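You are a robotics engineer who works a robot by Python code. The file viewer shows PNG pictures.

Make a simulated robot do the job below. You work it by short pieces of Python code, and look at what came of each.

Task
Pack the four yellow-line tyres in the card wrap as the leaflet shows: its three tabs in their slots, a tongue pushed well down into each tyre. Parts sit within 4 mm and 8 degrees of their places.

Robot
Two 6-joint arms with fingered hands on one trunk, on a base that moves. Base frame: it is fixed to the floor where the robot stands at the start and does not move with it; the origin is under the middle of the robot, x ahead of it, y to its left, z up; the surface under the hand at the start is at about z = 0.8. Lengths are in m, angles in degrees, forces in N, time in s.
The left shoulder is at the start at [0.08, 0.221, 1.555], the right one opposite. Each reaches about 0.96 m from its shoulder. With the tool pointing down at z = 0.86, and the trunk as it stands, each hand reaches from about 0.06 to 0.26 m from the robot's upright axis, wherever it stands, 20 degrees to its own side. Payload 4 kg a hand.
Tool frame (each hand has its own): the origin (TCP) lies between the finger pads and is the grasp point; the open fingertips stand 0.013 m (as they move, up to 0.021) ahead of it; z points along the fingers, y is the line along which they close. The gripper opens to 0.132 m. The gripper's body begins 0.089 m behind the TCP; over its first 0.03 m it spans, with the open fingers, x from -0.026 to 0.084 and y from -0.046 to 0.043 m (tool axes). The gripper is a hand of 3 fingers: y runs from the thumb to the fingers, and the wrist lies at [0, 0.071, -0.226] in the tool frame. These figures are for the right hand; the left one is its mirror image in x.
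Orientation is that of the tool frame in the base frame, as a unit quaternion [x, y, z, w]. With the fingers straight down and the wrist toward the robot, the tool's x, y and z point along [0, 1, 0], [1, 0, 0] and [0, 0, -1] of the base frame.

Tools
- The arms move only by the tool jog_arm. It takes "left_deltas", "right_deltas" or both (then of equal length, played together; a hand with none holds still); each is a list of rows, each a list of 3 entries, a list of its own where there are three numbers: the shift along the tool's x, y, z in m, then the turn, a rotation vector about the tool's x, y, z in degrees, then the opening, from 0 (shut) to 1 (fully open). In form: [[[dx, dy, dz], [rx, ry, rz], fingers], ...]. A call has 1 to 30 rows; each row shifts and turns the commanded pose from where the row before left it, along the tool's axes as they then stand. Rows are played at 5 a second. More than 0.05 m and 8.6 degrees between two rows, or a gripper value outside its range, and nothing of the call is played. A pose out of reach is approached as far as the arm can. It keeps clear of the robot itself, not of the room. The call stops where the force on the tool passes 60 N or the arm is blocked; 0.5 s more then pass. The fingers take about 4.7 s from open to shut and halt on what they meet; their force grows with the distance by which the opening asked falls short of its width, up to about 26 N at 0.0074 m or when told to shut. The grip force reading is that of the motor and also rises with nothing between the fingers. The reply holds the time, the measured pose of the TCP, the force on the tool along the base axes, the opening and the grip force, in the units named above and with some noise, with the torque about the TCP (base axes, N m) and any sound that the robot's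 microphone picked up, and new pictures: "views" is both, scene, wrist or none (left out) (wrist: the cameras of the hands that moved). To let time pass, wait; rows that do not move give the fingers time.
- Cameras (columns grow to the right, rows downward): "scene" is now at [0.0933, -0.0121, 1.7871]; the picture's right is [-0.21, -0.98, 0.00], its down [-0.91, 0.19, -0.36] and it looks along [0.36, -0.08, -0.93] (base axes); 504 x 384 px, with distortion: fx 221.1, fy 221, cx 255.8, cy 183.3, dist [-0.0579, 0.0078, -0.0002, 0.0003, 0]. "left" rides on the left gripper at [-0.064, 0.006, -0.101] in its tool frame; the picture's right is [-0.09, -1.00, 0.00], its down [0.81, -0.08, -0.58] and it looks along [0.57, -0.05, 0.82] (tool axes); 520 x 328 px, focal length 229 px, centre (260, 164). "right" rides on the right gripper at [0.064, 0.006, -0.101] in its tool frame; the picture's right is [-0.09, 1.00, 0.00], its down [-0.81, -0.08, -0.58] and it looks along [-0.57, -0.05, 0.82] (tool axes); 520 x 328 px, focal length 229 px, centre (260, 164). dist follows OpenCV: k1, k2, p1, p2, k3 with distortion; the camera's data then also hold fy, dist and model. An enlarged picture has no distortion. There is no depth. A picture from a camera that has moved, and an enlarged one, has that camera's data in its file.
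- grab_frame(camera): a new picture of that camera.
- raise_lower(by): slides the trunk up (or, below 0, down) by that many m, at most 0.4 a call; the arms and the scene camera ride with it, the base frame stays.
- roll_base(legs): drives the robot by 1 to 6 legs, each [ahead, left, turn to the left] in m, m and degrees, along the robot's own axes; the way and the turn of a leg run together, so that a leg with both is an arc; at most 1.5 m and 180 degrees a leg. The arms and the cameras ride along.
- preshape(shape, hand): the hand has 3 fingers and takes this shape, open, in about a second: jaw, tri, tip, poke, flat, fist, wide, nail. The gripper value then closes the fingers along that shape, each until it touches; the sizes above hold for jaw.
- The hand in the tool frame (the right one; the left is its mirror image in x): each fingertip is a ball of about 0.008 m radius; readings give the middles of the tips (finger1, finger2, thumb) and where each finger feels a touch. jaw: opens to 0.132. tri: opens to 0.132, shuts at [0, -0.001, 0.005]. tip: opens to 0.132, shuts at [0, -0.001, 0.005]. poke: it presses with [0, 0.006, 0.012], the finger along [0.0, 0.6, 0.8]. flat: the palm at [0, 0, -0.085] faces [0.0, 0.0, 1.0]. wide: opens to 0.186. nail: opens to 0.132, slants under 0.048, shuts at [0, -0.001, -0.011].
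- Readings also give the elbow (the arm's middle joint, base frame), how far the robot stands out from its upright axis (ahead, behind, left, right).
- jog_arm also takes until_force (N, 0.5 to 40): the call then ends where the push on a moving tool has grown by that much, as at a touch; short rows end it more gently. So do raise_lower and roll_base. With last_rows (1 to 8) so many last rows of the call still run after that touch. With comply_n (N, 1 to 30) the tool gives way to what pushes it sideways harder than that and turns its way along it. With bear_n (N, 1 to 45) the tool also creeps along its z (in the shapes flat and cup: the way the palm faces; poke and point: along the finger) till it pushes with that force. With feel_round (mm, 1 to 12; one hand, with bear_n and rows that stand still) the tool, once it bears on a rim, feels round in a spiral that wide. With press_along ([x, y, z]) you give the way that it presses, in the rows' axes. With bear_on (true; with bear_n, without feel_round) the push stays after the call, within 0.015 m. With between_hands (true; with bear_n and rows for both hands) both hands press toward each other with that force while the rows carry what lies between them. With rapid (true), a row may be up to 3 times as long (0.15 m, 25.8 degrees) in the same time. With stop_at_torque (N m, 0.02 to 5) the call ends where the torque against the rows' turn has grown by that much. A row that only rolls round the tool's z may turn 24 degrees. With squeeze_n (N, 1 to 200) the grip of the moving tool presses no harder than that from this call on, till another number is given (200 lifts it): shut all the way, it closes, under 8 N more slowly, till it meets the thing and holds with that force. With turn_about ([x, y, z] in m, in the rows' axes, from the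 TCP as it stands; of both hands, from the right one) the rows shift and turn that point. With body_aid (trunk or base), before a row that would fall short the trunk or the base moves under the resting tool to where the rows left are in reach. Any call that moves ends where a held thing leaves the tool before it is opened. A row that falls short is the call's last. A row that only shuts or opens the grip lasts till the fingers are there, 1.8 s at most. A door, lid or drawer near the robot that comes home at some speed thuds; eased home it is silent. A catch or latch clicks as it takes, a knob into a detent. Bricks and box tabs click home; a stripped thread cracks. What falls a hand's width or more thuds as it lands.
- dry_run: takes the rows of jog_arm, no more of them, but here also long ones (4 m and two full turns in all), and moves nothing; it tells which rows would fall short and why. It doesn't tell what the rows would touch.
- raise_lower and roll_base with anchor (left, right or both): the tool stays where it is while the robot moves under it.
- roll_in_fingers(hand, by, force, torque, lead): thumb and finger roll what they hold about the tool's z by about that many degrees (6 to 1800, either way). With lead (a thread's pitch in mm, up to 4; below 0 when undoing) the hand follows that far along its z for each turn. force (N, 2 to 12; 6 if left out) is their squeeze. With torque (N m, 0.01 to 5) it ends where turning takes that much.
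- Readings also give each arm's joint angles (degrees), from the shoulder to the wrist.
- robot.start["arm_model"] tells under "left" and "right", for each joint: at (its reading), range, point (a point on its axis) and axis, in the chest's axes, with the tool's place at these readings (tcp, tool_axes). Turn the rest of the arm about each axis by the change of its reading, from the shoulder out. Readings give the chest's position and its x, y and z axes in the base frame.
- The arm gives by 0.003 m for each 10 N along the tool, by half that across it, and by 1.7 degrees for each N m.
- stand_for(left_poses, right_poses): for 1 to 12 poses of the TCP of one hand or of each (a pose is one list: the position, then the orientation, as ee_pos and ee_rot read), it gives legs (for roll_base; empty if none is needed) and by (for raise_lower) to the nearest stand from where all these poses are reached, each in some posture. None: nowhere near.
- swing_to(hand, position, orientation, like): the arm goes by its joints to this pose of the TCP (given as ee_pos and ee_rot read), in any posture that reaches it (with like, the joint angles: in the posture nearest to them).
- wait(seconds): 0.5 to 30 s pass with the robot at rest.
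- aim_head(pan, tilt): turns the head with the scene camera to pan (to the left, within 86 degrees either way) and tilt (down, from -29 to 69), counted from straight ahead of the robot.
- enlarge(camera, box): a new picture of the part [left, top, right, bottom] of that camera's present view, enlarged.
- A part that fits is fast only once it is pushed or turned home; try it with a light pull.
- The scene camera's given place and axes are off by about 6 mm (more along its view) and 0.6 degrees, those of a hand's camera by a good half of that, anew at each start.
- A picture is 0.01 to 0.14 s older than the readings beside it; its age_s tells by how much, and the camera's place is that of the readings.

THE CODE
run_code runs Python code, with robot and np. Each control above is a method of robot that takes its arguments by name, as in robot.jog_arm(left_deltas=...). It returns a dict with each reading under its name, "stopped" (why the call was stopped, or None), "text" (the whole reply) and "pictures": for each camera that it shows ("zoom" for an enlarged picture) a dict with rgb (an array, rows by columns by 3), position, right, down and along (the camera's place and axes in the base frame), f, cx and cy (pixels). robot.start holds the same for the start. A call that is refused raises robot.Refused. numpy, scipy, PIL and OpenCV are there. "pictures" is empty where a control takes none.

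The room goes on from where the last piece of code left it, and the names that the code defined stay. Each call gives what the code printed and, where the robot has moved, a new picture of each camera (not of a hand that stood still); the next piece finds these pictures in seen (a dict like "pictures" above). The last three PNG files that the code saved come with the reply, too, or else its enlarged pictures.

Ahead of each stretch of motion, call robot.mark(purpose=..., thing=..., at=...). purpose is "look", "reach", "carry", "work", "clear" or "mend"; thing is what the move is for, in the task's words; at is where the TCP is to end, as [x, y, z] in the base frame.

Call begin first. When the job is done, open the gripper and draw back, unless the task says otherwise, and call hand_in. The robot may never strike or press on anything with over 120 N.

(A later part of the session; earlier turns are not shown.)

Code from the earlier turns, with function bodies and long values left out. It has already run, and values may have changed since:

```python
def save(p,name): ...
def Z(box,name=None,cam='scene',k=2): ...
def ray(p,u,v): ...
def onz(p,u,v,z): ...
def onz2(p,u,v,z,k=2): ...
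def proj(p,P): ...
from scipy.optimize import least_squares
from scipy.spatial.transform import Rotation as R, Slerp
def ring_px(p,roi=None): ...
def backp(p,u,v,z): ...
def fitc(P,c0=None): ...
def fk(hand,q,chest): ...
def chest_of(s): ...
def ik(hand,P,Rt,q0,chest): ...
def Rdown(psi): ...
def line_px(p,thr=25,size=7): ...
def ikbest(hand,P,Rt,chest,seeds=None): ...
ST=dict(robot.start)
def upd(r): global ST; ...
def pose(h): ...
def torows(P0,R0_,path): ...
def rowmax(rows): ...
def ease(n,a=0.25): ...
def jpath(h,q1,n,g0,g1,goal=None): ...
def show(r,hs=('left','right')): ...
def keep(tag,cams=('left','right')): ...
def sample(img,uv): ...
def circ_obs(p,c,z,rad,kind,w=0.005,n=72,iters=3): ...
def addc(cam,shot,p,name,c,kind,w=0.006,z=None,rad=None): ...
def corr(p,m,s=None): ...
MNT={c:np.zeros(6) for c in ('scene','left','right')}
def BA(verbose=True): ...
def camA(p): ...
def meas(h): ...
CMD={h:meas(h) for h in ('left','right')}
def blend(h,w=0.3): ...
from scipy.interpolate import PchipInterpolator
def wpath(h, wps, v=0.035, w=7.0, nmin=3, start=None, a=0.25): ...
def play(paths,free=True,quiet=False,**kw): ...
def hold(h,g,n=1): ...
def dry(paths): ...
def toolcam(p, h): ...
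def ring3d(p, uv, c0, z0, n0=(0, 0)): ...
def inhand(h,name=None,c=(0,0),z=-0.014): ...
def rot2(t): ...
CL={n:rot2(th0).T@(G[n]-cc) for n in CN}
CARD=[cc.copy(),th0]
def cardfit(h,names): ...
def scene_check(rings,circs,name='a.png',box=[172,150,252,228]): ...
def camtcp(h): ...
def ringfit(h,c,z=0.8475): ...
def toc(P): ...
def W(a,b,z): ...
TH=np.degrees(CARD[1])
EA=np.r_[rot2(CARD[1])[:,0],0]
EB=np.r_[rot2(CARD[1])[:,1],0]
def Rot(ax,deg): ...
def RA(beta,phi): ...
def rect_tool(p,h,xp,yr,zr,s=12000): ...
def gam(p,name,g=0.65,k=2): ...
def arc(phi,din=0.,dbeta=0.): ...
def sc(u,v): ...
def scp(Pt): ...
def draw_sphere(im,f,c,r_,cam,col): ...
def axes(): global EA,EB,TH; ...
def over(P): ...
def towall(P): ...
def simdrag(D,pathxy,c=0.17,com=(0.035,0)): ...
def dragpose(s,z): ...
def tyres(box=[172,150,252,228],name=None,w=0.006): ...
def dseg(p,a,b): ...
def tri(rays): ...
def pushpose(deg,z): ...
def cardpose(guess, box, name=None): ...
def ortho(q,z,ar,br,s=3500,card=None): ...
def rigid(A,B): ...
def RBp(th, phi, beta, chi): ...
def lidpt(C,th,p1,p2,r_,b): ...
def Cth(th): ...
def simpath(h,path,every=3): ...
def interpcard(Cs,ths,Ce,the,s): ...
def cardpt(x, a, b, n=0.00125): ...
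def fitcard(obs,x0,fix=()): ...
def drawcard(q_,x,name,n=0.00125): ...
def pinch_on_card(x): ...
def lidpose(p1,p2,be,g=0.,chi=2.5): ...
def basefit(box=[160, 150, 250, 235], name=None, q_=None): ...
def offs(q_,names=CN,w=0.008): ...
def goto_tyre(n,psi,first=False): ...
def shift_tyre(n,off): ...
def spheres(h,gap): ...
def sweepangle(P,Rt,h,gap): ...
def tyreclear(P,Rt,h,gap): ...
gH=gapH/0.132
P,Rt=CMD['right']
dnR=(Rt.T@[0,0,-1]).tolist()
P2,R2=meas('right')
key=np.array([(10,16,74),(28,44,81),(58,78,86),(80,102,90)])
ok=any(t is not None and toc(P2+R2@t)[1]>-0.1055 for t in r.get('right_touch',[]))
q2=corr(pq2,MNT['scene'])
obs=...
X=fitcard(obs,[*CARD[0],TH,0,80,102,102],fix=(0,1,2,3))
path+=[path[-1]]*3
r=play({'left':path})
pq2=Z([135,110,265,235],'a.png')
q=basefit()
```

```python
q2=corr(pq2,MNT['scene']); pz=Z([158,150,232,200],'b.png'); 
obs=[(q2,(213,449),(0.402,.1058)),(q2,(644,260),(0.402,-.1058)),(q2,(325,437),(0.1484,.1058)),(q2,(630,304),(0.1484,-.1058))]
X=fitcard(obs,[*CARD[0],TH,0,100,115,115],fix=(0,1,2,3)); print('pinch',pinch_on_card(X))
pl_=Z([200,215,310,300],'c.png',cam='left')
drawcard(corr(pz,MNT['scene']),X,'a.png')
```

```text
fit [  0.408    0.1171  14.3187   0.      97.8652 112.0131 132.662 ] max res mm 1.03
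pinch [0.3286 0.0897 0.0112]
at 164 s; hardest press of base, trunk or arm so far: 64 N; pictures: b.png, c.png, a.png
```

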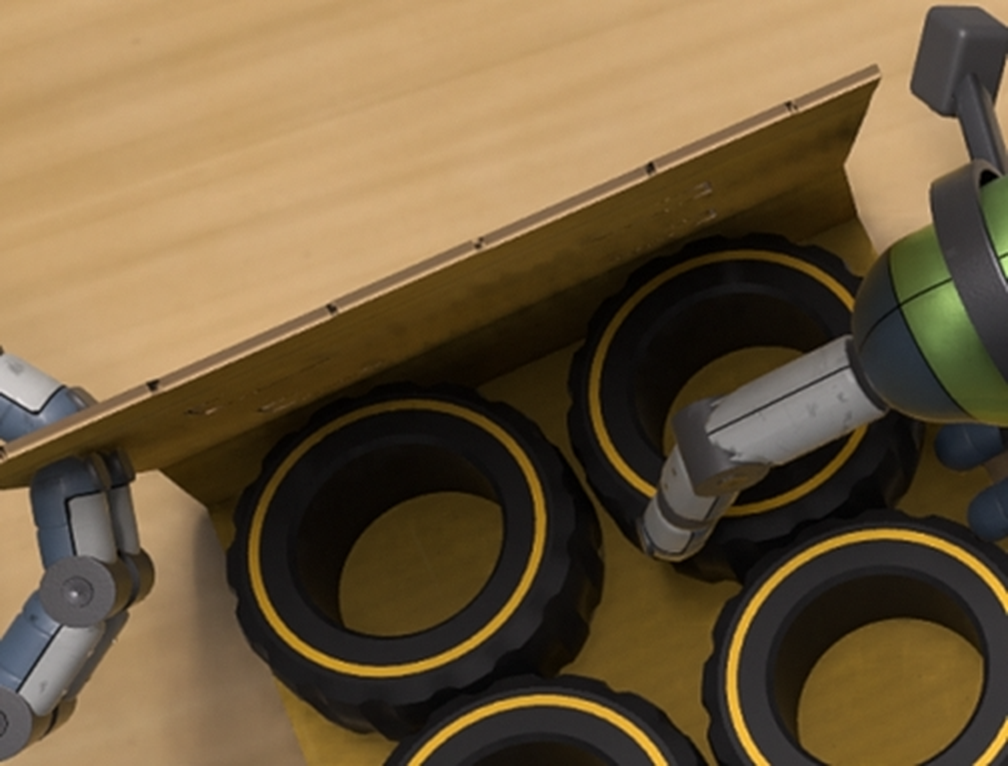

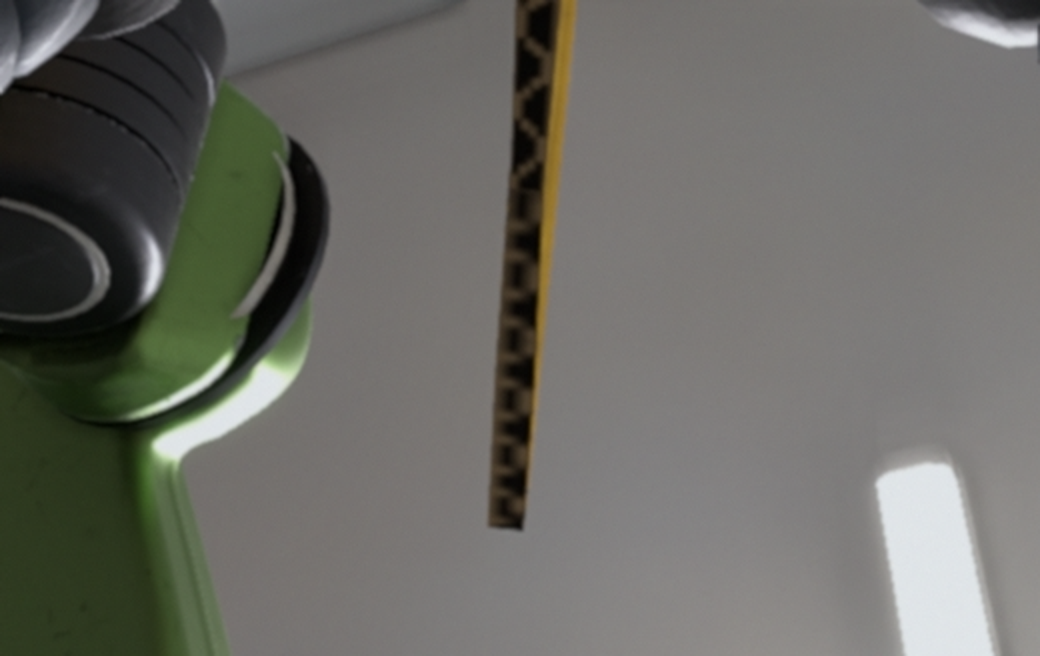

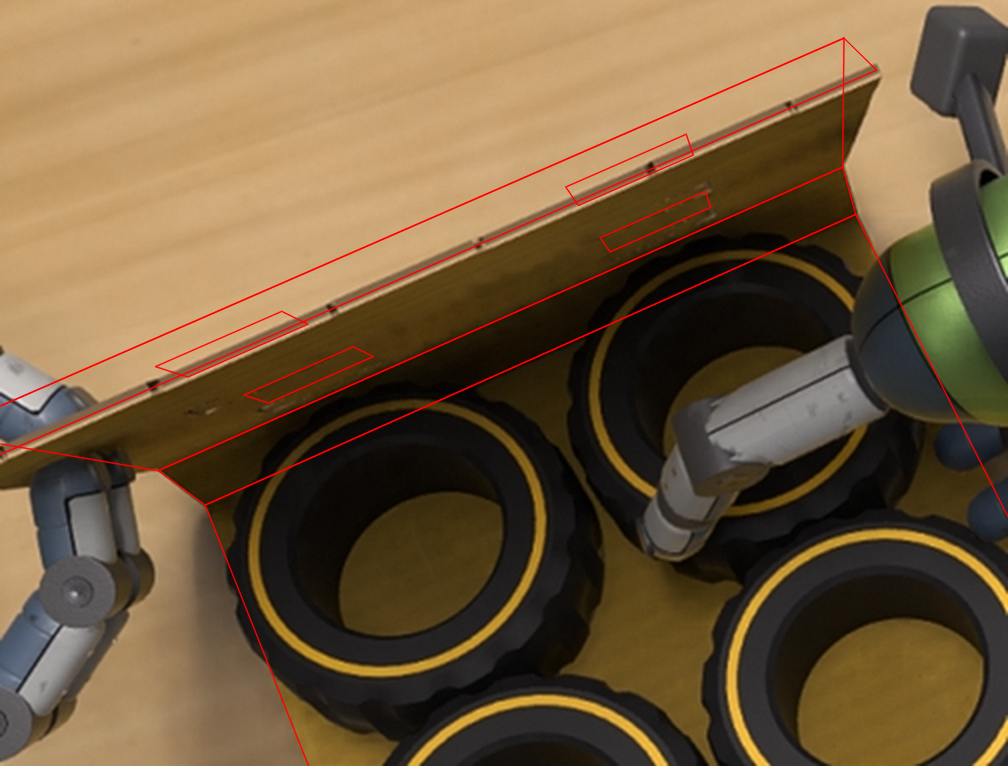

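```python
RP=0.1805; BP=0.0895
print(lidpose(98,115.5,94)[0]-CMD['left'][0])
key=np.array([(0,98,115.5,94),(0.35,70,106,92),(1,28,84,88)])
path=hold('left',0.,1)+[lidpose(*[np.interp(s,key[:,0],key[:,i]) for i in (1,2,3)]) for s in ease(15,0.25)]; path+=[path[-1]]*3
_=simpath('left',path,5)
robot.mark(purpose='mend',thing="bend the card wrap's second crease and lay its wall back off the tyres",at=path[-1][0].tolist())
r=play({'left':path},squeeze_n=20); print(r['left_ft_torque'],r['left_fingertips'])
pq2=Z([135,100,265,235],'a.png'); q=basefit(); OF=offs(q)
```

```text
[ 0.0002 -0.0001  0.0002]
0 [0.405 0.197 1.009] [ 40. -13. 101. -72.  85. -25.] 0.0 dq 0 wrist [0.302 0.41  0.977] elbow [0.041 0.191 1.024]
5 [0.444 0.207 1.017] [ 38. -10. 101. -77.  77. -15.] 0.0 dq 3 wrist [0.329 0.414 0.991] elbow [0.057 0.206 1.022]
10 [0.508 0.223 1.015] [ 34.  -3.  96. -87.  69.   1.] 0.0 dq 3 wrist [0.379 0.423 1.003] elbow [0.093 0.232 1.022]
15 [0.546 0.233 1.003] [ 32.   2.  91. -94.  66.  10.] 0.0 dq 0 wrist [0.409 0.429 1.003] elbow [0.118 0.246 1.024]
18 [0.546 0.233 1.003] [ 32.   2.  91. -94.  66.  10.] 0.0 dq 0 wrist [0.409 0.429 1.003] elbow [0.118 0.246 1.024]
t 167.8 stopped None
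left [0.5453 0.2323 1.0033] y [-0.9556 -0.2773  0.0994] z [ 0.2822 -0.9586  0.0392] F [1.2, 0.0, 5.5] gap 0.0 grip 19.2 q [32.2, 1.8, 0.0, 91.0, -93.3, 66.0, 9.6]
left_mean force [1.25, 0.67, 5.54]
left_touch [[-0.0119, 0.0011, -0.0075], [0.0108, 0.0007, -0.0081], [-0.0002, -0.0021, -0.0131]]
right_mean force [-0.13, 0.62, 7.44]
right_still pressing with 8
right_touch [None, [-0.0157, 0.0515, 0.0144], None]
left joints allow a turn about the tool's z of [100.0, -90.0]
hardest press of base, trunk or arm so far 64 N
stops so far 1
[0.05, 0.06, -0.13] [[-0.012, 0.0075, -0.0128], [0.0116, 0.0063, -0.012], [0.0009, -0.0077, -0.0125]]
base [0.408  0.1171] 14.39 n 41 22 18 res 7e-05
FL 72 off mm [-3.9  0.5] z 0.8441 tilt [-0.1  0. ]
FR 55 off mm [-3.3  1.6] z 0.8445 tilt [-0.1  0. ]
NL 72 off mm [-1.9 -0.3] z 0.8443 tilt [-0.1  0.2]
NR 72 off mm [-0.1  0.3] z 0.8443 tilt [0.  0.1]
at 168 s; hardest press of base, trunk or arm so far: 64 N; pictures: scene, left, a.png
```

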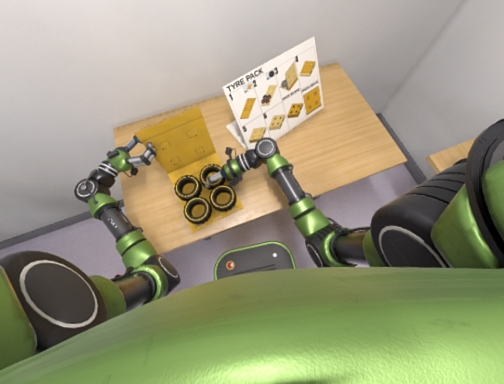

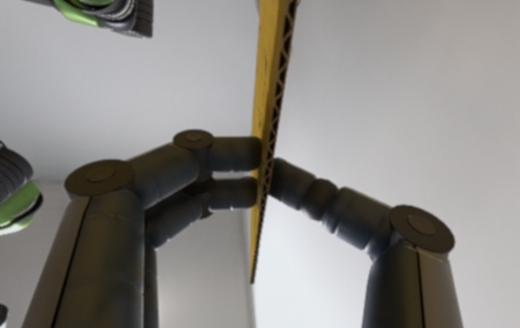

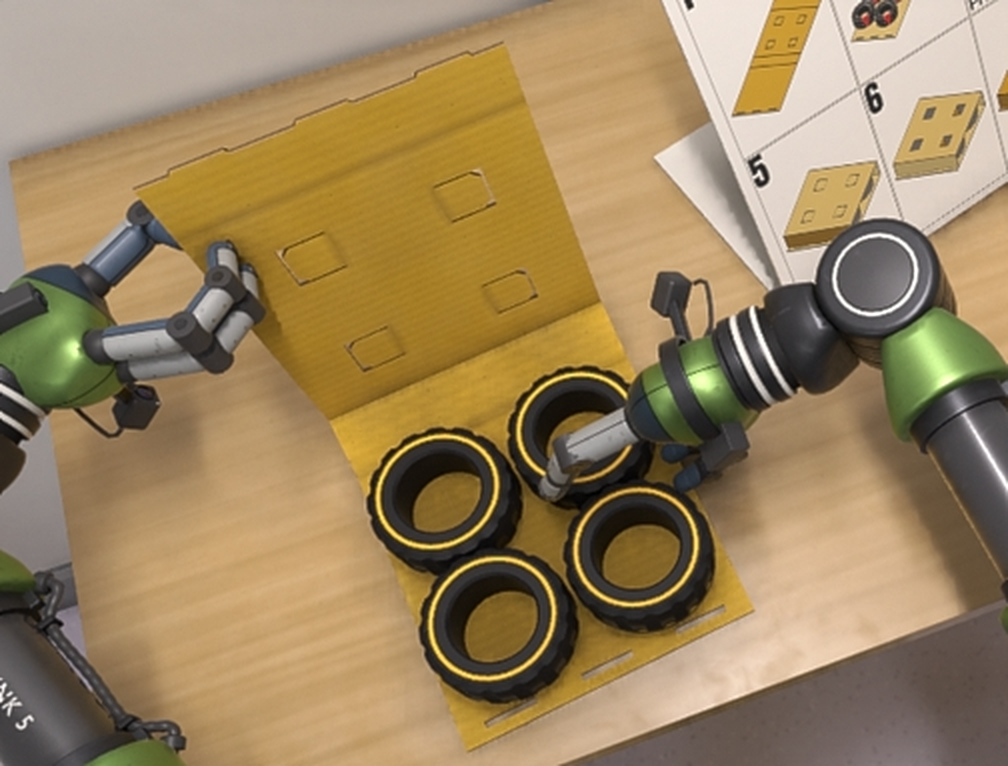

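```python
q2=corr(pq2,MNT['scene'])
obs=[(q2,(135,189),(0.402,.1058)),(q2,(503,43),(0.402,-.1058)),(q2,(330,419),(0.1484,.1058)),(q2,(601,302),(0.1484,-.1058)),(q2,(276,252),(0.3218,.0654)),(q2,(481,168),(0.3218,-.0654)),(q2,(297,286),(0.2877,.0654)),(q2,(496,202),(0.2877,-.0654)),(q2,(345,346),(0.2199,.0654)),(q2,(527,268),(0.2199,-.0654)),(q2,(361,371),(0.1859,.0654)),(q2,(539,295),(0.1859,-.0654))]
X=fitcard(obs,[*CARD[0],TH,0,28,84,84],fix=(0,1,2,3)); print('pinch',pinch_on_card(X))
def handclear(P,Rt,gap,Pl=None,gl=0.002):
    Pl,Rl=CMD['left'] if Pl is None else Pl
    return sorted((round(np.linalg.norm(P+Rt@c-Pl-Rl@c2)-r1-r2,3),n,n2) for n,c,r1 in spheres('right',gap) for n2,c2,r2 in spheres('left',gl))[:3]
for n,psi in (('FR',-112),('FL',-120)):
    P=W(*CL[n],0.832); Rt=Rdown(psi); print(n,handclear(P,Rt,0.11),sorted((round(toc(P+Rt@c)[0]+rad,3),m) for m,c,rad in spheres('right',0.11))[-3:],ik('right',P,Rt,ST['right_joint angles'],chest_of(ST)))
CMD['right']=meas('right')
def goto_tyre(n,psi,wps0,g=0.82):
    T=W(*(CL[n]+OF[n]),0.832)
    robot.mark(purpose='mend',thing='yellow-line tyre that the wall pushed off its circle',at=T.tolist())
    path=wpath('right',wps0(T)+[(T+[0,0,0.034],Rdown(psi),g),(T,None,g)],v=0.02,w=6,a=0.28); qq=simpath('right',path,100)
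    r=play({'right':path})
    o=inhand('right'); 
    if r['stopped'] is not None or o is None or np.linalg.norm(o[0][:2])>0.004: return None
    r=play({'right':hold('right',0.6,2)},squeeze_n=8,quiet=True); o2=inhand('right')
    est=OF[n]+rot2(CARD[1]).T@(CMD['right'][1]@(o2[0]-o[0]))[:2]; print('by hand cam',est*1000,r['right_finger_gap'],r['left_gripper_force'])
    return est
P,Rt=CMD['right']
est=goto_tyre('FR',-112,lambda T:[(P+[0,0,0.04]-EB*0.004,None,0.7)])
q=basefit(name='a.png'); o_=offs(q)
```

```text
fit [ 0.408   0.1171 14.3931  0.     25.6962 83.9016 83.5457] max res mm 1.87
pinch [0.3306 0.0891 0.0012]
FR [(np.float64(0.111), 'body', 'f'), (np.float64(0.117), 'body', 'f'), (np.float64(0.119), 'body', 'fd')] [(np.float64(0.101), 'td'), (np.float64(0.103), 'tp'), (np.float64(0.12), 'cam')] (array([-32.5105,   8.4326,   0.    ,  91.8549,  23.9234, -67.9181, 141.8477]), np.float64(6.360844283372134e-13))
FL [(np.float64(0.047), 'body', 'fp'), (np.float64(0.047), 'body', 'fp'), (np.float64(0.054), 'body', 'fd')] [(np.float64(0.108), 'td'), (np.float64(0.11), 'tp'), (np.float64(0.113), 'cam')] (array([-45.5775,  14.5999,   0.    ,  83.7008,  10.8904, -59.7379, 163.3068]), np.float64(7.951547266538209e-12))
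0 [0.426 0.054 0.847] [-14.  -2.  94.  74. -83.  88.] 0.0 dq 0 wrist [ 0.433 -0.128  0.996] elbow [ 0.101 -0.213  1.022]
15 [0.467 0.08  0.832] [-33.   8.  93.  23. -68. 143.] 0.0 dq 0 wrist [0.435 0.016 1.059] elbow [ 0.148 -0.172  1.032]
t 171.4 stopped None
right [0.4653 0.0813 0.8294] y [-0.373  -0.9278 -0.0051] z [-0.0028  0.0066 -1.    ] F [0.9, -1.0, 0.1] gap 0.1096 grip 0.0 q [-33.4, 7.2, 0.0, 93.3, 23.8, -67.5, 142.6]
left_touch [[-0.0127, 0.0012, -0.0057], [0.0096, 0.0008, -0.0079], [0.0, -0.0024, -0.013]]
right joints allow a turn about the tool's z of [20.0, -80.0]
hardest press of base, trunk or arm so far 64 N
stops so far 1
right ring in tool (array([ 0.0025,  0.0008, -0.0153]), array([0.1909, 0.4023]), np.float64(2.298914733055832e-05)) 72
right ring in tool (array([ 0.0022,  0.0002, -0.0163]), array([0.3335, 0.1907]), np.float64(2.051839745064728e-05)) 72
by hand cam [-3.1437  2.275 ] 0.0932 20.3
base [0.4075 0.1157] 14.98 n 41 22 22 res 7e-05
FL 72 off mm [-3.9  0.5] z 0.844 tilt [-0.1  0.1]
FR 31 off mm [-2.4  2.5] z 0.8502 tilt [-1.3  0.6]
NL 72 off mm [-1.9 -0.2] z 0.8443 tilt [-0.1  0.2]
NR 72 off mm [-0.1  0.4] z 0.8439 tilt [-0.1 -0. ]
at 173 s; hardest press of base, trunk or arm so far: 64 N; pictures: scene, right, a.png
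```

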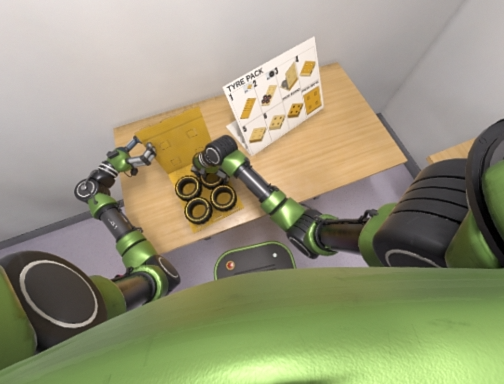

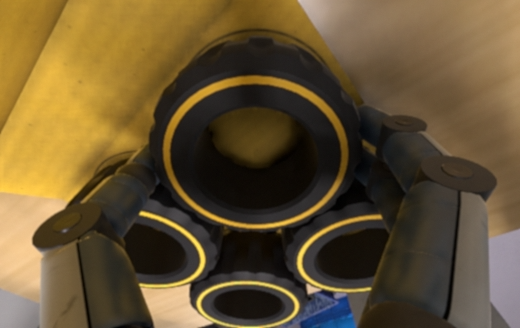

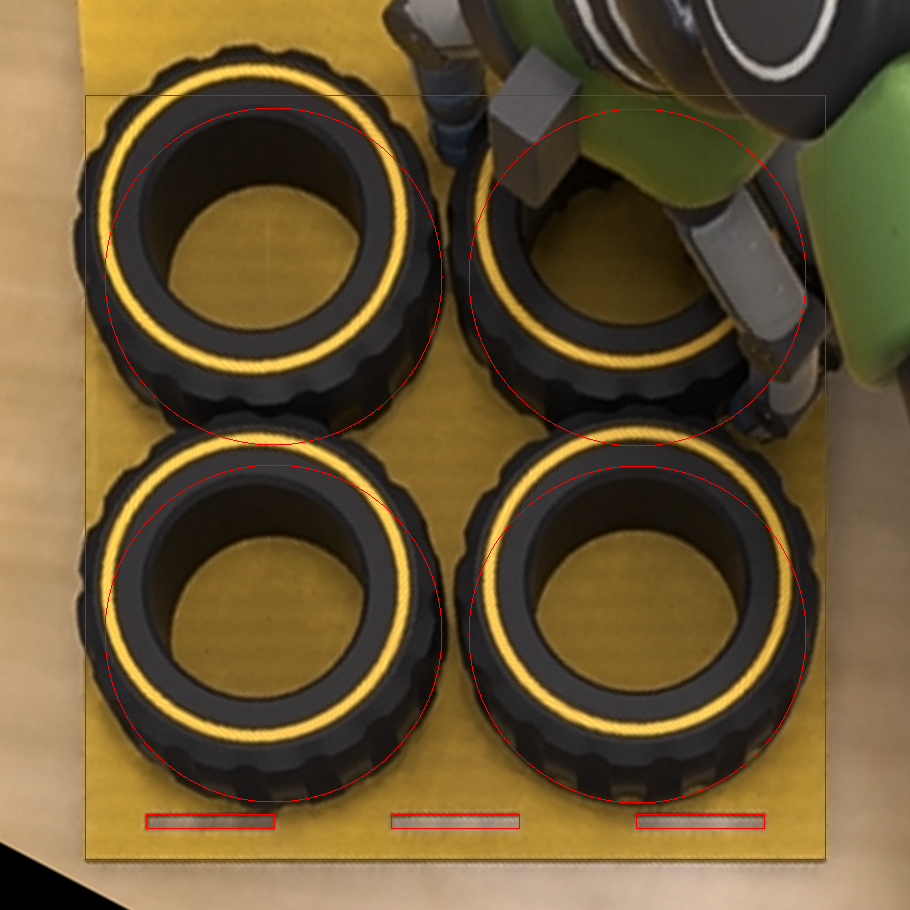

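```python
def shift_tyre(n,off,dz=-0.0004):
    P,Rt=CMD['right']; d=np.r_[rot2(CARD[1])@(-np.array(off)),0]
    robot.mark(purpose='mend',thing='yellow-line tyre back onto its circle',at=(P+d).tolist())
    r=play({'right':[(P+d*0.5,Rt,0.6),(P+d+[0,0,dz],Rt,0.6)]},quiet=True)
    q_=basefit(); o=offs(q_); return r,o
r,o_=shift_tyre('FR',(-0.0032,0.0027))
if r['stopped'] is None and np.linalg.norm(o_['FR'])<0.0016:
    play({'right':hold('right',0.81)},quiet=True); P,Rt=CMD['right']
    est=goto_tyre('FL',-119,lambda T:[(P+[0,0,0.034],None,None),((P+T)/2+[0,0,0.05],None,None)]); q=basefit(name='a.png'); o_=offs(q)
```

```text
base [0.407  0.1144] 15.39 n 41 22 22 res 7e-05
FL 72 off mm [-3.9  0.5] z 0.844 tilt [-0.1 -0. ]
FR 31 off mm [0.6 1.7] z 0.8437 tilt [-0.3 -0.1]
NL 72 off mm [-1.9 -0.2] z 0.8441 tilt [-0.1  0.1]
NR 72 off mm [-0.1  0.4] z 0.8439 tilt [-0.2  0. ]
at 174 s; hardest press of base, trunk or arm so far: 64 N; pictures: scene, right, 417_zoom.png
```

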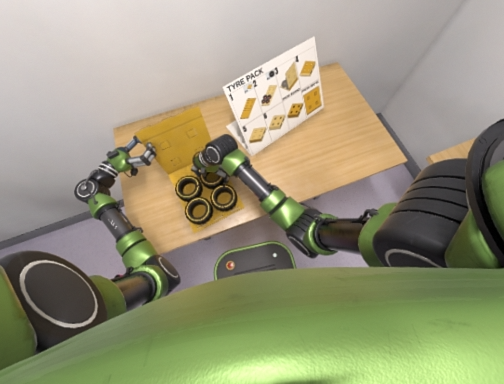

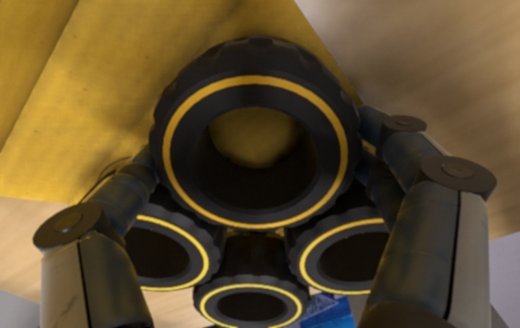

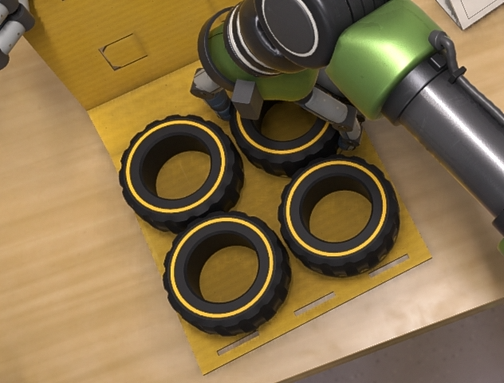

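```python
P,Rt=CMD['right']; d=np.r_[rot2(CARD[1])@[-0.0002,-0.0015],0.0005]
r=play({'right':[(P+d,Rt,0.6)]},quiet=True); o_=offs(basefit(),('FR',))
if r['stopped'] is None and np.linalg.norm(o_['FR'])<0.002:
    play({'right':hold('right',0.81)},quiet=True); P,Rt=CMD['right']; basefit()
    est=goto_tyre('FL',-119,lambda T:[(P+[0,0,0.036],None,None),((P+T)/2+[0,0,0.05],None,None)]); q=basefit(name='a.png'); o_=offs(q)
```

```text
base [0.407  0.1142] 15.43 n 41 22 21 res 6e-05
FR 31 off mm [1.3 0.4] z 0.8404 tilt [ 0.4 -0.7]
base [0.4069 0.1139] 15.53 n 41 23 21 res 6e-05
0 [0.469 0.078 0.832] [-33.   7.  93.  24. -68. 142.] 0.0 dq 1 wrist [0.439 0.013 1.058] elbow [ 0.151 -0.173  1.031]
12 [0.438 0.177 0.832] [-46.  13.  86.  11. -61. 163.] 0.0 dq 1 wrist [0.4   0.117 1.058] elbow [ 0.162 -0.131  1.041]
t 178.2 stopped None
right [0.4393 0.1785 0.8333] y [-0.4842 -0.8749  0.0024] z [-0.0024 -0.0014 -1.    ] F [-0.6, 0.7, 0.6] gap 0.1076 grip 0.1 q [-46.3, 13.2, 0.0, 86.1, 10.8, -60.7, 163.2]
left_touch [[-0.015, 0.0007, -0.0082], [0.01, 0.0011, -0.0101], [0.0002, -0.0021, -0.0132]]
right joints allow a turn about the tool's z of [0.0, -110.0]
hardest press of base, trunk or arm so far 64 N
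stops so far 1
right ring in tool (array([-0.0002,  0.0016, -0.0114]), array([-0.1157,  0.1128]), np.float64(3.278079588198676e-05)) 72
right ring in tool (array([ 0.0004,  0.0007, -0.0122]), array([-0.1275,  0.0665]), np.float64(2.7371857277054892e-05)) 72
by hand cam [-2.7417  0.7273] 0.0929 19.9
base [0.4065 0.1125] 15.79 n 35 21 15 res 9e-05
FL 28 off mm [-2.3  1.5] z 0.8237 tilt [ 0.8 -2.6]
FR 24 off mm [1.  0.6] z 0.9006 tilt [4.2 2. ]
NL 72 off mm [-2.  -0.3] z 0.8441 tilt [-0.1  0.1]
NR 28 off mm [-0.1  0.4] z 0.842 tilt [-0.3  0. ]
at 180 s; hardest press of base, trunk or arm so far: 64 N; pictures: scene, right, a.png
```

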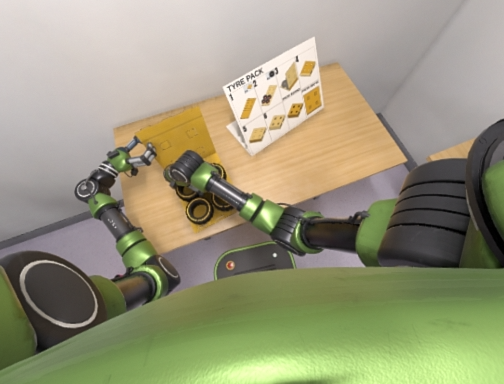

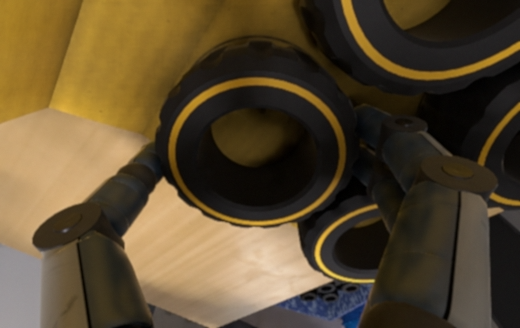

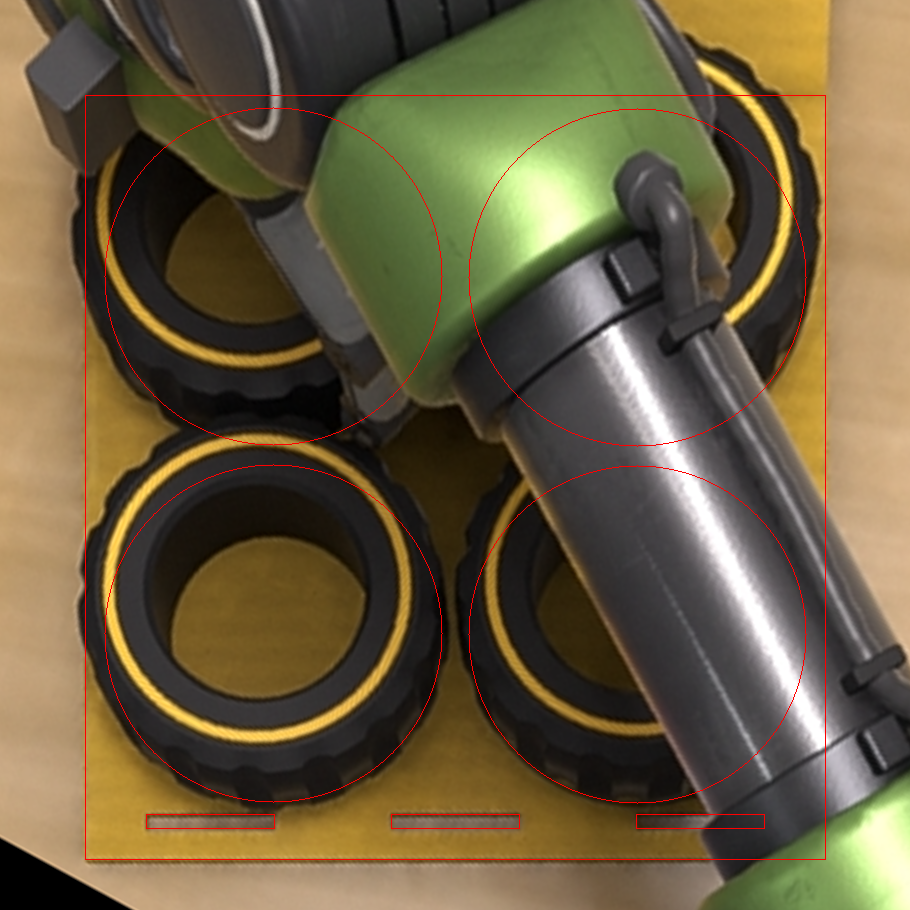

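```python
r,o_=shift_tyre('FL',(-0.003,0.0014),0.0)
oR=inhand('right'); P2,R2=camtcp('right'); ringw=P2+R2@oR[0]; print('FL',toc(ringw)-CL['FL'],ringw[2])
for n in ('FR','NL','NR'):
    o=ringfit('right',W(*CL[n],0),0.8444); print(n,None if o is None else (toc(o[0])-CL[n],toc(o[1][0])-CL[n],o[1][0][2],o[2]))
if r['stopped'] is None and np.linalg.norm(o_['FL'])<0.0016:
    r=play({'right':hold('right',0.81)}); print(r['left_ft_torque'])
```

```text
base [0.4057 0.111 ] 16.21 n 35 22 14 res 9e-05
FL 28 off mm [1.6 1.2] z 0.8364 tilt [-0.2 -0.6]
FR 21 off mm [1.  0.8] z 0.827 tilt [-1.2 -1.1]
NL 72 off mm [-2.  -0.3] z 0.8441 tilt [-0.   0.1]
NR 29 off mm [-0.1  0.3] z 0.85 tilt [0.4 0.7]
right ring in tool (array([ 0.0003,  0.0006, -0.012 ]), array([0.4179, 0.1622]), np.float64(2.8567246473558366e-05)) 72
FL [ 0.0005 -0.0013] 0.8455729450628012
FR (array([-0.0004, -0.0028]), array([-0.0003, -0.0021]), np.float64(0.8449747748662916), 22)
NL (array([-0.005 , -0.0024]), array([-0.0027, -0.0031]), np.float64(0.8458964576043614), 33)
NR (array([-0.0032, -0.0039]), array([-0.0151, -0.0037]), np.float64(0.8355413212944205), 11)
at 180 s; hardest press of base, trunk or arm so far: 64 N; pictures: scene, 435_zoom.png, 436_zoom.png
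```

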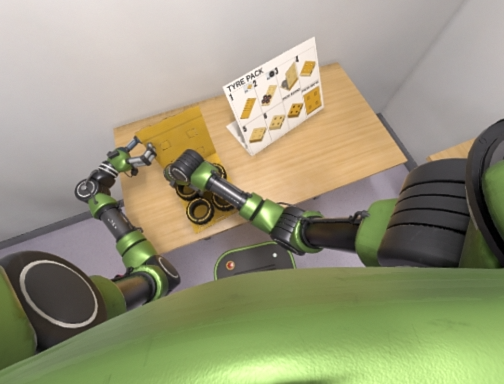

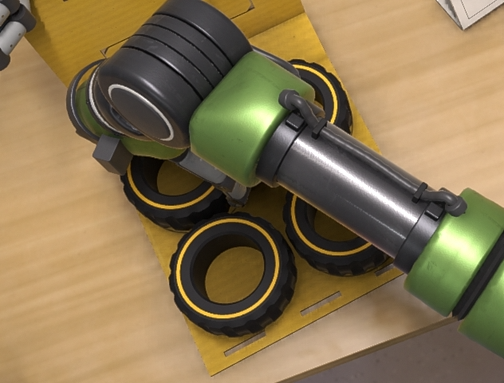

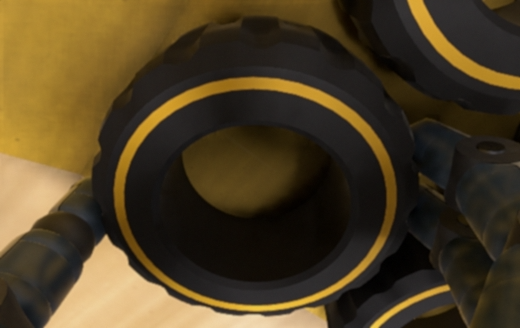

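```python
ch=chest_of(ST)
def RPush(psi,tilt): return Rdown(psi)@Rot([1,0,0],-tilt)
gapP=0.06; TT=np.array([0,-(gapP/2+0.009),0.0045])
print(RPush(16,30)[:,2])
for a_,z_,psi,tilt in ((-0.06,1.0,-60,20),(-0.075,0.975,-60,20),(-0.075,0.975,-45,25),(-0.12,0.92,-20,30),(-0.14,0.86,10,32),(-0.14,0.86,16,32),(-0.116,0.816,16,32)):
    Rt=RPush(psi,tilt); P=W(a_,0,z_)-Rt@TT; q_,e_=ik('right',P,Rt,[-40,0,0,100,30,-100,60],ch); pp=fk('right',q_,ch)[2]; print(a_,z_,psi,np.round(q_),round(e_,1),pp[5],pp[3])
P,Rt=CMD['right']; d=np.r_[rot2(CARD[1])@[-0.0005,-0.0012],0]
robot.mark(purpose='clear',thing='yellow-line tyre on the far left circle',at=W(-0.07,-0.20,0.93).tolist())
play({'right':[(P+d,Rt,0.6),(P+d,Rt,0.81)]},quiet=True); P,Rt=CMD['right']
path=wpath('right',[(P+[0,0,0.038],None,None),(W(0.0,-0.04,0.90),Rdown(-102),0.7),(W(-0.07,-0.20,0.93),RPush(-72,14),0.5)],v=0.032); _=simpath('right',path,100)
r=play({'right':path}); q=basefit(name='a.png'); OF=offs(q); pq2=Z([135,100,265,235],'b.png')
```

```text
[ 0.4806  0.1378 -0.866 ]
-0.06 1.0 -60 [ -46.    9.    0.  123.   21. -115.  120.] 32.7 [0.3364 0.0515 1.2363] [ 0.1447 -0.1497  1.0334]
-0.075 0.975 -60 [ -47.    7.    0.  122.   21. -115.  120.] 21.6 [0.3297 0.0547 1.2177] [ 0.1346 -0.1579  1.0302]
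-0.075 0.975 -45 [ -51.    5.    0.  123.   15. -115.  106.] 36.0 [0.3068 0.0644 1.21  ] [ 0.1237 -0.1629  1.0279]
-0.12 0.92 -20 [ -59.   -3.    0.  123.   10. -115.   83.] 23.0 [0.2529 0.0662 1.1603] [ 0.0886 -0.2022  1.0213]
-0.14 0.86 10 [ -60.   -7.    0.  118.    7. -115.   53.] 4.6 [0.2392 0.0628 1.1102] [ 0.0744 -0.2257  1.0208]
-0.14 0.86 16 [ -60.   -8.    0.  119.    6. -115.   46.] 6.1 [0.2387 0.0584 1.1091] [ 0.0722 -0.2295  1.0209]
-0.116 0.816 16 [ -57.   -5.    0.  109.    6. -110.   43.] 0.0 [0.2665 0.0707 1.0693] [ 0.0809 -0.215   1.0208]
0 [0.442 0.176 0.838] [-46.  14.  87.  11. -62. 163.] 0.0 dq 1 wrist [0.405 0.116 1.065] elbow [ 0.165 -0.13   1.042]
12 [ 0.395 -0.096  0.93 ] [ -19.   -3.  124.   29. -115.  106.] 5.3 dq 3 wrist [ 0.391 -0.11   1.165] elbow [ 0.095 -0.213  1.021]
13 [ 0.394 -0.101  0.93 ] [ -19.   -4.  124.   29. -115.  105.] 7.4 dq 1 wrist [ 0.388 -0.113  1.164] elbow [ 0.092 -0.215  1.021]
OFF right [ 0.      0.0099 -0.0024]
t 184.6 stopped None
right [ 0.3943 -0.0896  0.9277] y [ 0.2687 -0.9372  0.2226] z [ 0.0739 -0.2103 -0.9748] F [0.2, -0.3, 0.3] gap 0.0671 grip 0.1 q [-19.7, -2.5, 0.0, 123.4, 30.0, -115.0, 107.6]
left_touch [[-0.014, 0.0012, -0.0083], [0.01, 0.0003, -0.0085], [0.0007, -0.0022, -0.013]]
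right hand out of reach, approached as far as the arm can row 13 (row 13: joint 5 at its end (1 is at the shoulder); short by 0.007 m and 1.0 degrees)
right joints allow a turn about the tool's z of [70.0, 0.0]
hardest press of base, trunk or arm so far 64 N
stops so far 1
base [0.4054 0.1099] 16.49 n 41 22 28 res 9e-05
FL 72 off mm [2.6 0.5] z 0.844 tilt [-0.1  0.1]
FR 72 off mm [0.9 0.5] z 0.844 tilt [-0.1  0.1]
NL 72 off mm [-1.9 -0.2] z 0.844 tilt [-0.1  0.1]
NR 72 off mm [-0.1  0.4] z 0.8441 tilt [-0.1  0. ]
at 185 s; hardest press of base, trunk or arm so far: 64 N; pictures: scene, right, a.png, b.png
```

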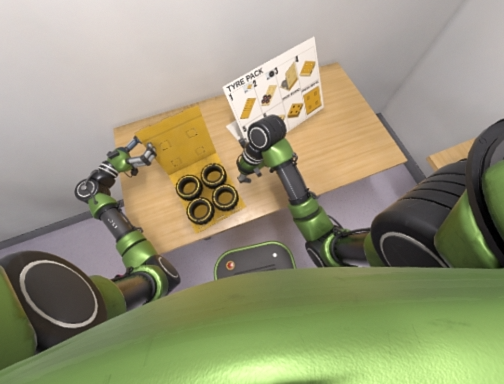

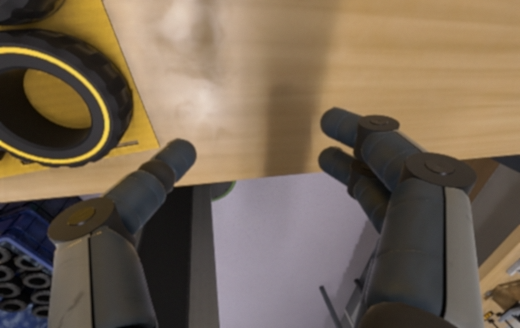

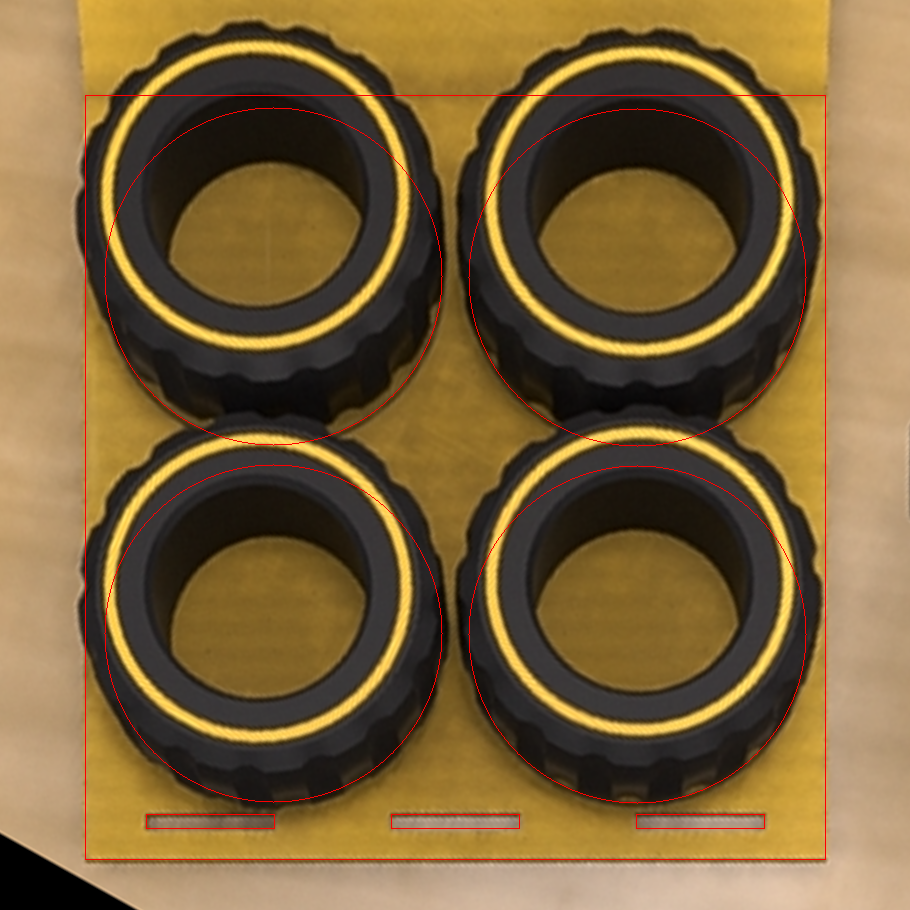

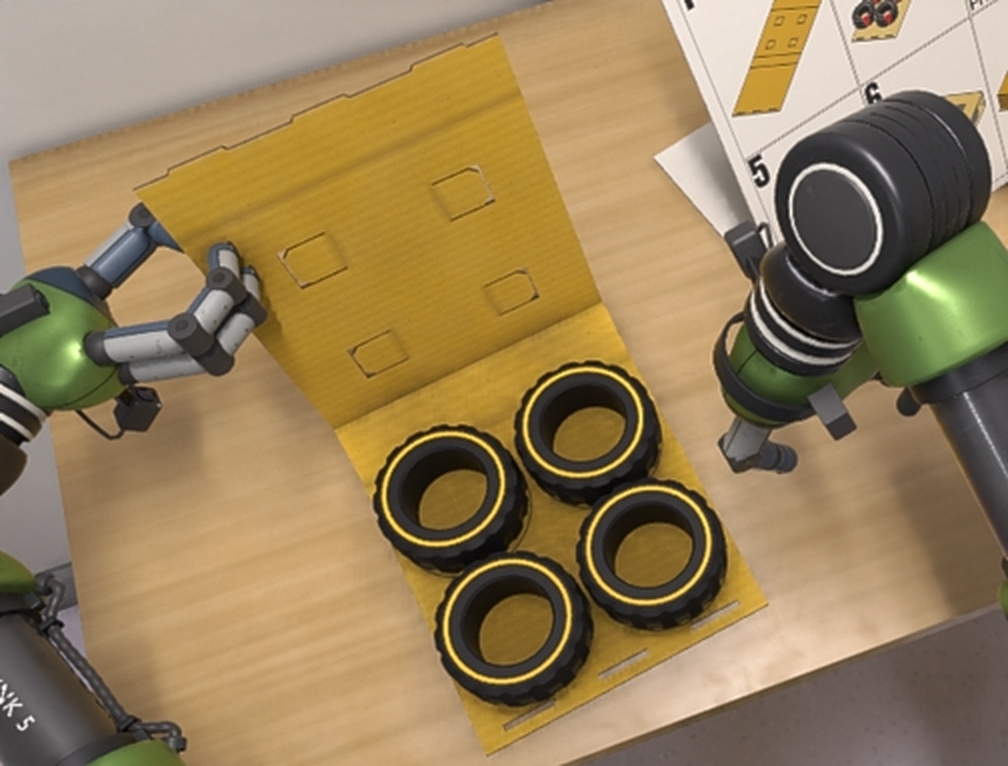

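```python
CMD['right']=meas('right')
q2=corr(pq2,MNT['scene'])
obs=[(q2,(135,190),(0.402,.1058)),(q2,(497,34),(0.402,-.1058)),(q2,(335,429),(0.1484,.1058)),(q2,(603,303),(0.1484,-.1058)),(q2,(277,253),(0.3218,.0654)),(q2,(478,163),(0.3218,-.0654)),(q2,(299,289),(0.2877,.0654)),(q2,(495,198),(0.2877,-.0654)),(q2,(347,352),(0.2199,.0654)),(q2,(527,267),(0.2199,-.0654)),(q2,(365,378),(0.1859,.0654)),(q2,(540,295),(0.1859,-.0654))]
X=fitcard(obs,[*CARD[0],TH,0,28,84,84],fix=(0,1,2,3)); pc=pinch_on_card(X); print('pinch',pc)
RP=pc[0]-0.1484; BP=pc[1]
s=least_squares(lambda y:R.from_matrix(CMD['left'][1].T@RBp(TH,*y)).as_rotvec(),[84,90,2.5]); ph0,be0,chi0=s.x; print(s.x)
key=np.array([(X[5],X[4],be0),(104,42,94),(148,56,103)]); fk_=PchipInterpolator(key[:,0],key[:,1:])
d0=CMD['left'][0]-lidpose(X[4],X[5],be0,chi=chi0)[0]; print(d0)
path=[]
for s_ in ease(18,0.2):
    p=X[5]+(148-X[5])*s_; p1,be=fk_(p); P,Rt,g=lidpose(p1,p,be,chi=chi0); path.append((P+d0*(1-s_),Rt,g))
path+=[path[-1]]*3
qq=simpath('left',path,4); dry({'left':path})
```

```text
fit [ 0.4054  0.1099 16.4929  0.     26.6747 81.7807 82.309 ] max res mm 1.67
pinch [ 0.3309  0.0893 -0.0001]
[84.0275 90.1843  2.2589]
[0.0001 0.     0.    ]
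0 [0.543 0.232 1.004] [ 32.   1.  92. -95.  66.  12.] 0.0 dq 2 wrist [0.408 0.429 1.004] elbow [0.117 0.246 1.023]
4 [0.495 0.218 1.011] [ 34.  -4.  96. -85.  71.  -4.] 0.0 dq 5 wrist [0.37  0.421 0.995] elbow [0.087 0.227 1.021]
8 [0.436 0.2   1.   ] [ 37. -10.  98. -74.  81. -24.] 0.0 dq 5 wrist [0.33  0.412 0.972] elbow [0.059 0.207 1.021]
12 [0.386 0.186 0.97 ] [ 40. -13.  95. -69.  94. -45.] 0.0 dq 5 wrist [0.3   0.406 0.942] elbow [0.043 0.192 1.023]
16 [0.357 0.177 0.935] [ 42. -14.  91. -68. 105. -61.] 0.0 dq 2 wrist [0.284 0.403 0.915] elbow [0.039 0.187 1.024]
20 [0.356 0.177 0.934] [ 42. -14.  91. -69. 106. -62.] 0.0 dq 0 wrist [0.284 0.403 0.913] elbow [0.039 0.187 1.024]
left 21 rows, max (np.float64(0.016269765478942082), np.float64(4.724995274613147))
every row is in reach
left fingertips at the last pose, as now bent (base frame): [[0.361, 0.191, 0.921], [0.342, 0.186, 0.934], [0.359, 0.189, 0.94]]
at 185 s; hardest press of base, trunk or arm so far: 64 N; pictures: scene
```

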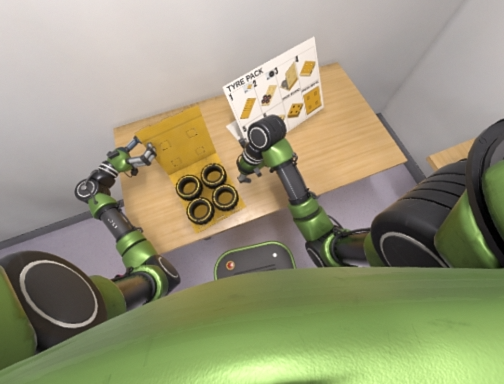

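```python
robot.mark(purpose='work',thing="fold the card wrap's lid over the tyres",at=path[-1][0].tolist())
r=play({'left':path},squeeze_n=13); print(r['left_ft_torque'])
pq2=Z([140,135,255,235],'a.png'); q=basefit(); OF=offs(q,('NL','NR'))
save(robot.grab_frame(camera='right')['pictures']['right'],'b.png')
```

```text
t 188.9 stopped None
left [0.3557 0.1756 0.9331] y [-0.554   0.073  -0.8293] z [ 0.129  -0.9766 -0.1721] F [-0.8, -0.6, 2.3] gap 0.0 grip 12.8 q [41.4, -13.6, 0.0, 91.1, -68.5, 105.4, -61.7]
left_mean force [-1.05, -0.52, 1.8]
left_touch [[-0.0112, 0.0011, -0.0128], [0.0123, 0.0027, -0.012], [0.0004, -0.0019, -0.0114]]
right_mean force [0.13, 0.35, 0.16]
left joints allow a turn about the tool's z of [10.0, -150.0]
hardest press of base, trunk or arm so far 64 N
stops so far 1
[-0.03, -0.05, -0.02]
base [0.41   0.1099] 15.57 n 41 12 13 res 5e-05
NL 37 off mm [-2.4 -0.1] z 0.8449 tilt [-0.3  0.1]
NR 37 off mm [-0.5  0.5] z 0.8433 tilt [0.1 0. ]
at 189 s; hardest press of base, trunk or arm so far: 64 N; pictures: scene, left, a.png, b.png
```

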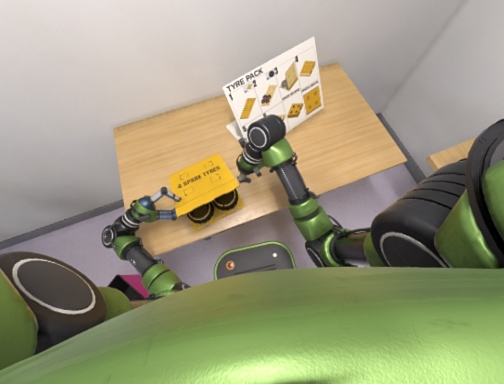

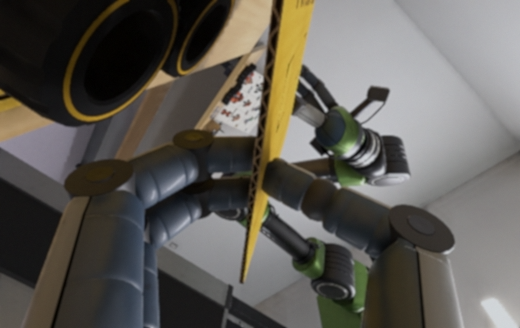

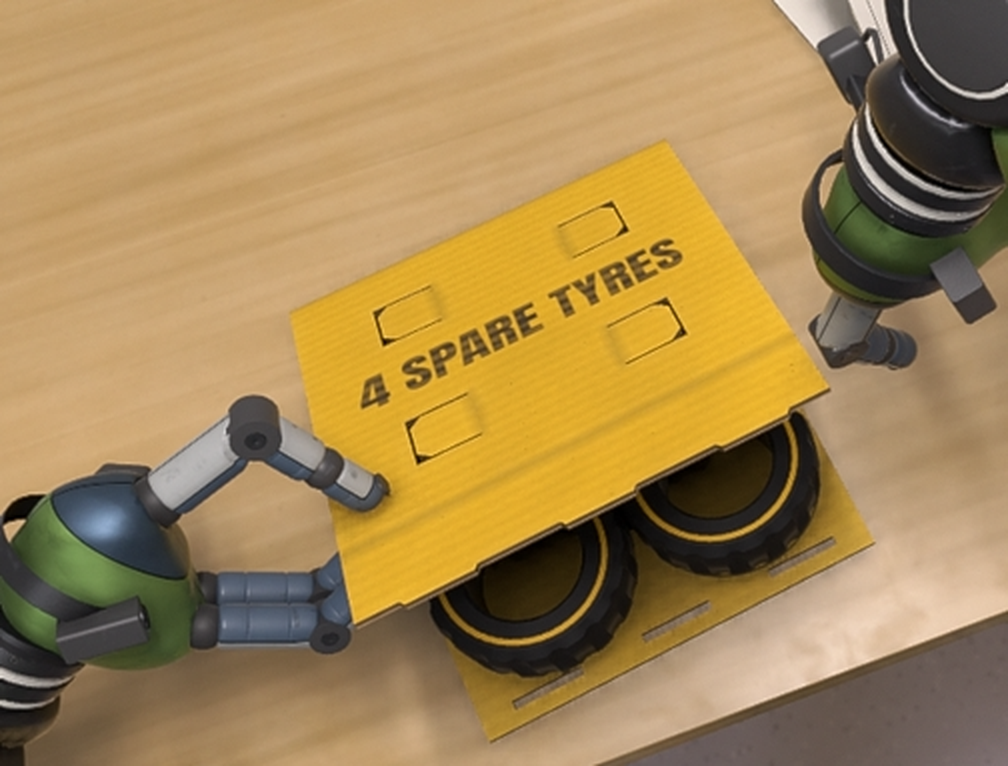

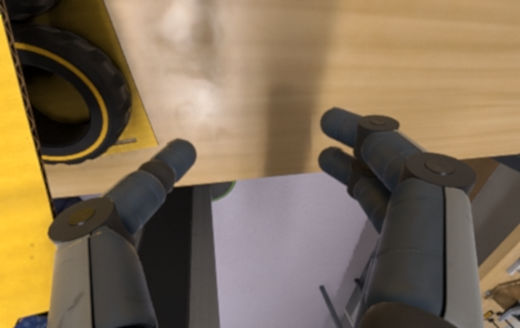

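```python
q2=corr(pq2,MNT['scene']); o=-0.00125
obs=[(q2,(353,624),(0.402,.1058,o)),(q2,(830,388),(0.402,-.1058,o)),(q2,(290,313),(0.14841,.1058,o)),(q2,(666,140),(0.14841,-.1058,o)),(q2,(373,312),(0.1859,.0654,o)),(q2,(384,346),(0.2199,.0654,o)),(q2,(612,201),(0.1859,-.0654,o)),(q2,(629,231),(0.2199,-.0654,o)),(q2,(406,422),(0.2877,.0654,o)),(q2,(418,464),(0.3218,.0654,o)),(q2,(667,297),(0.2877,-.0654,o)),(q2,(688,333),(0.3218,-.0654,o))]
X=fitcard(obs,[*CARD[0],TH,0,60,148,148],fix=(0,1,2,3)); pc=pinch_on_card(X); print('pinch',pc)
X2=fitcard(obs+[(q2,(492,742),(-0.1155,.1058)),(q2,(874,544),(-0.1155,-.1058))],X); print(pinch_on_card(X2))
drawcard(q2,X,'a.png',o)
```

```text
fit [  0.41     0.1099  15.5668   0.      62.3174 149.0751 150.117 ] max res mm 0.89
pinch [ 0.3308  0.0898 -0.0003]
fit [  0.4092   0.1094  15.5523   0.1344  61.2625 149.0184 150.186 ] max res mm 0.89
[ 0.3306  0.09   -0.0001]
at 189 s; hardest press of base, trunk or arm so far: 64 N; pictures: a.png
```

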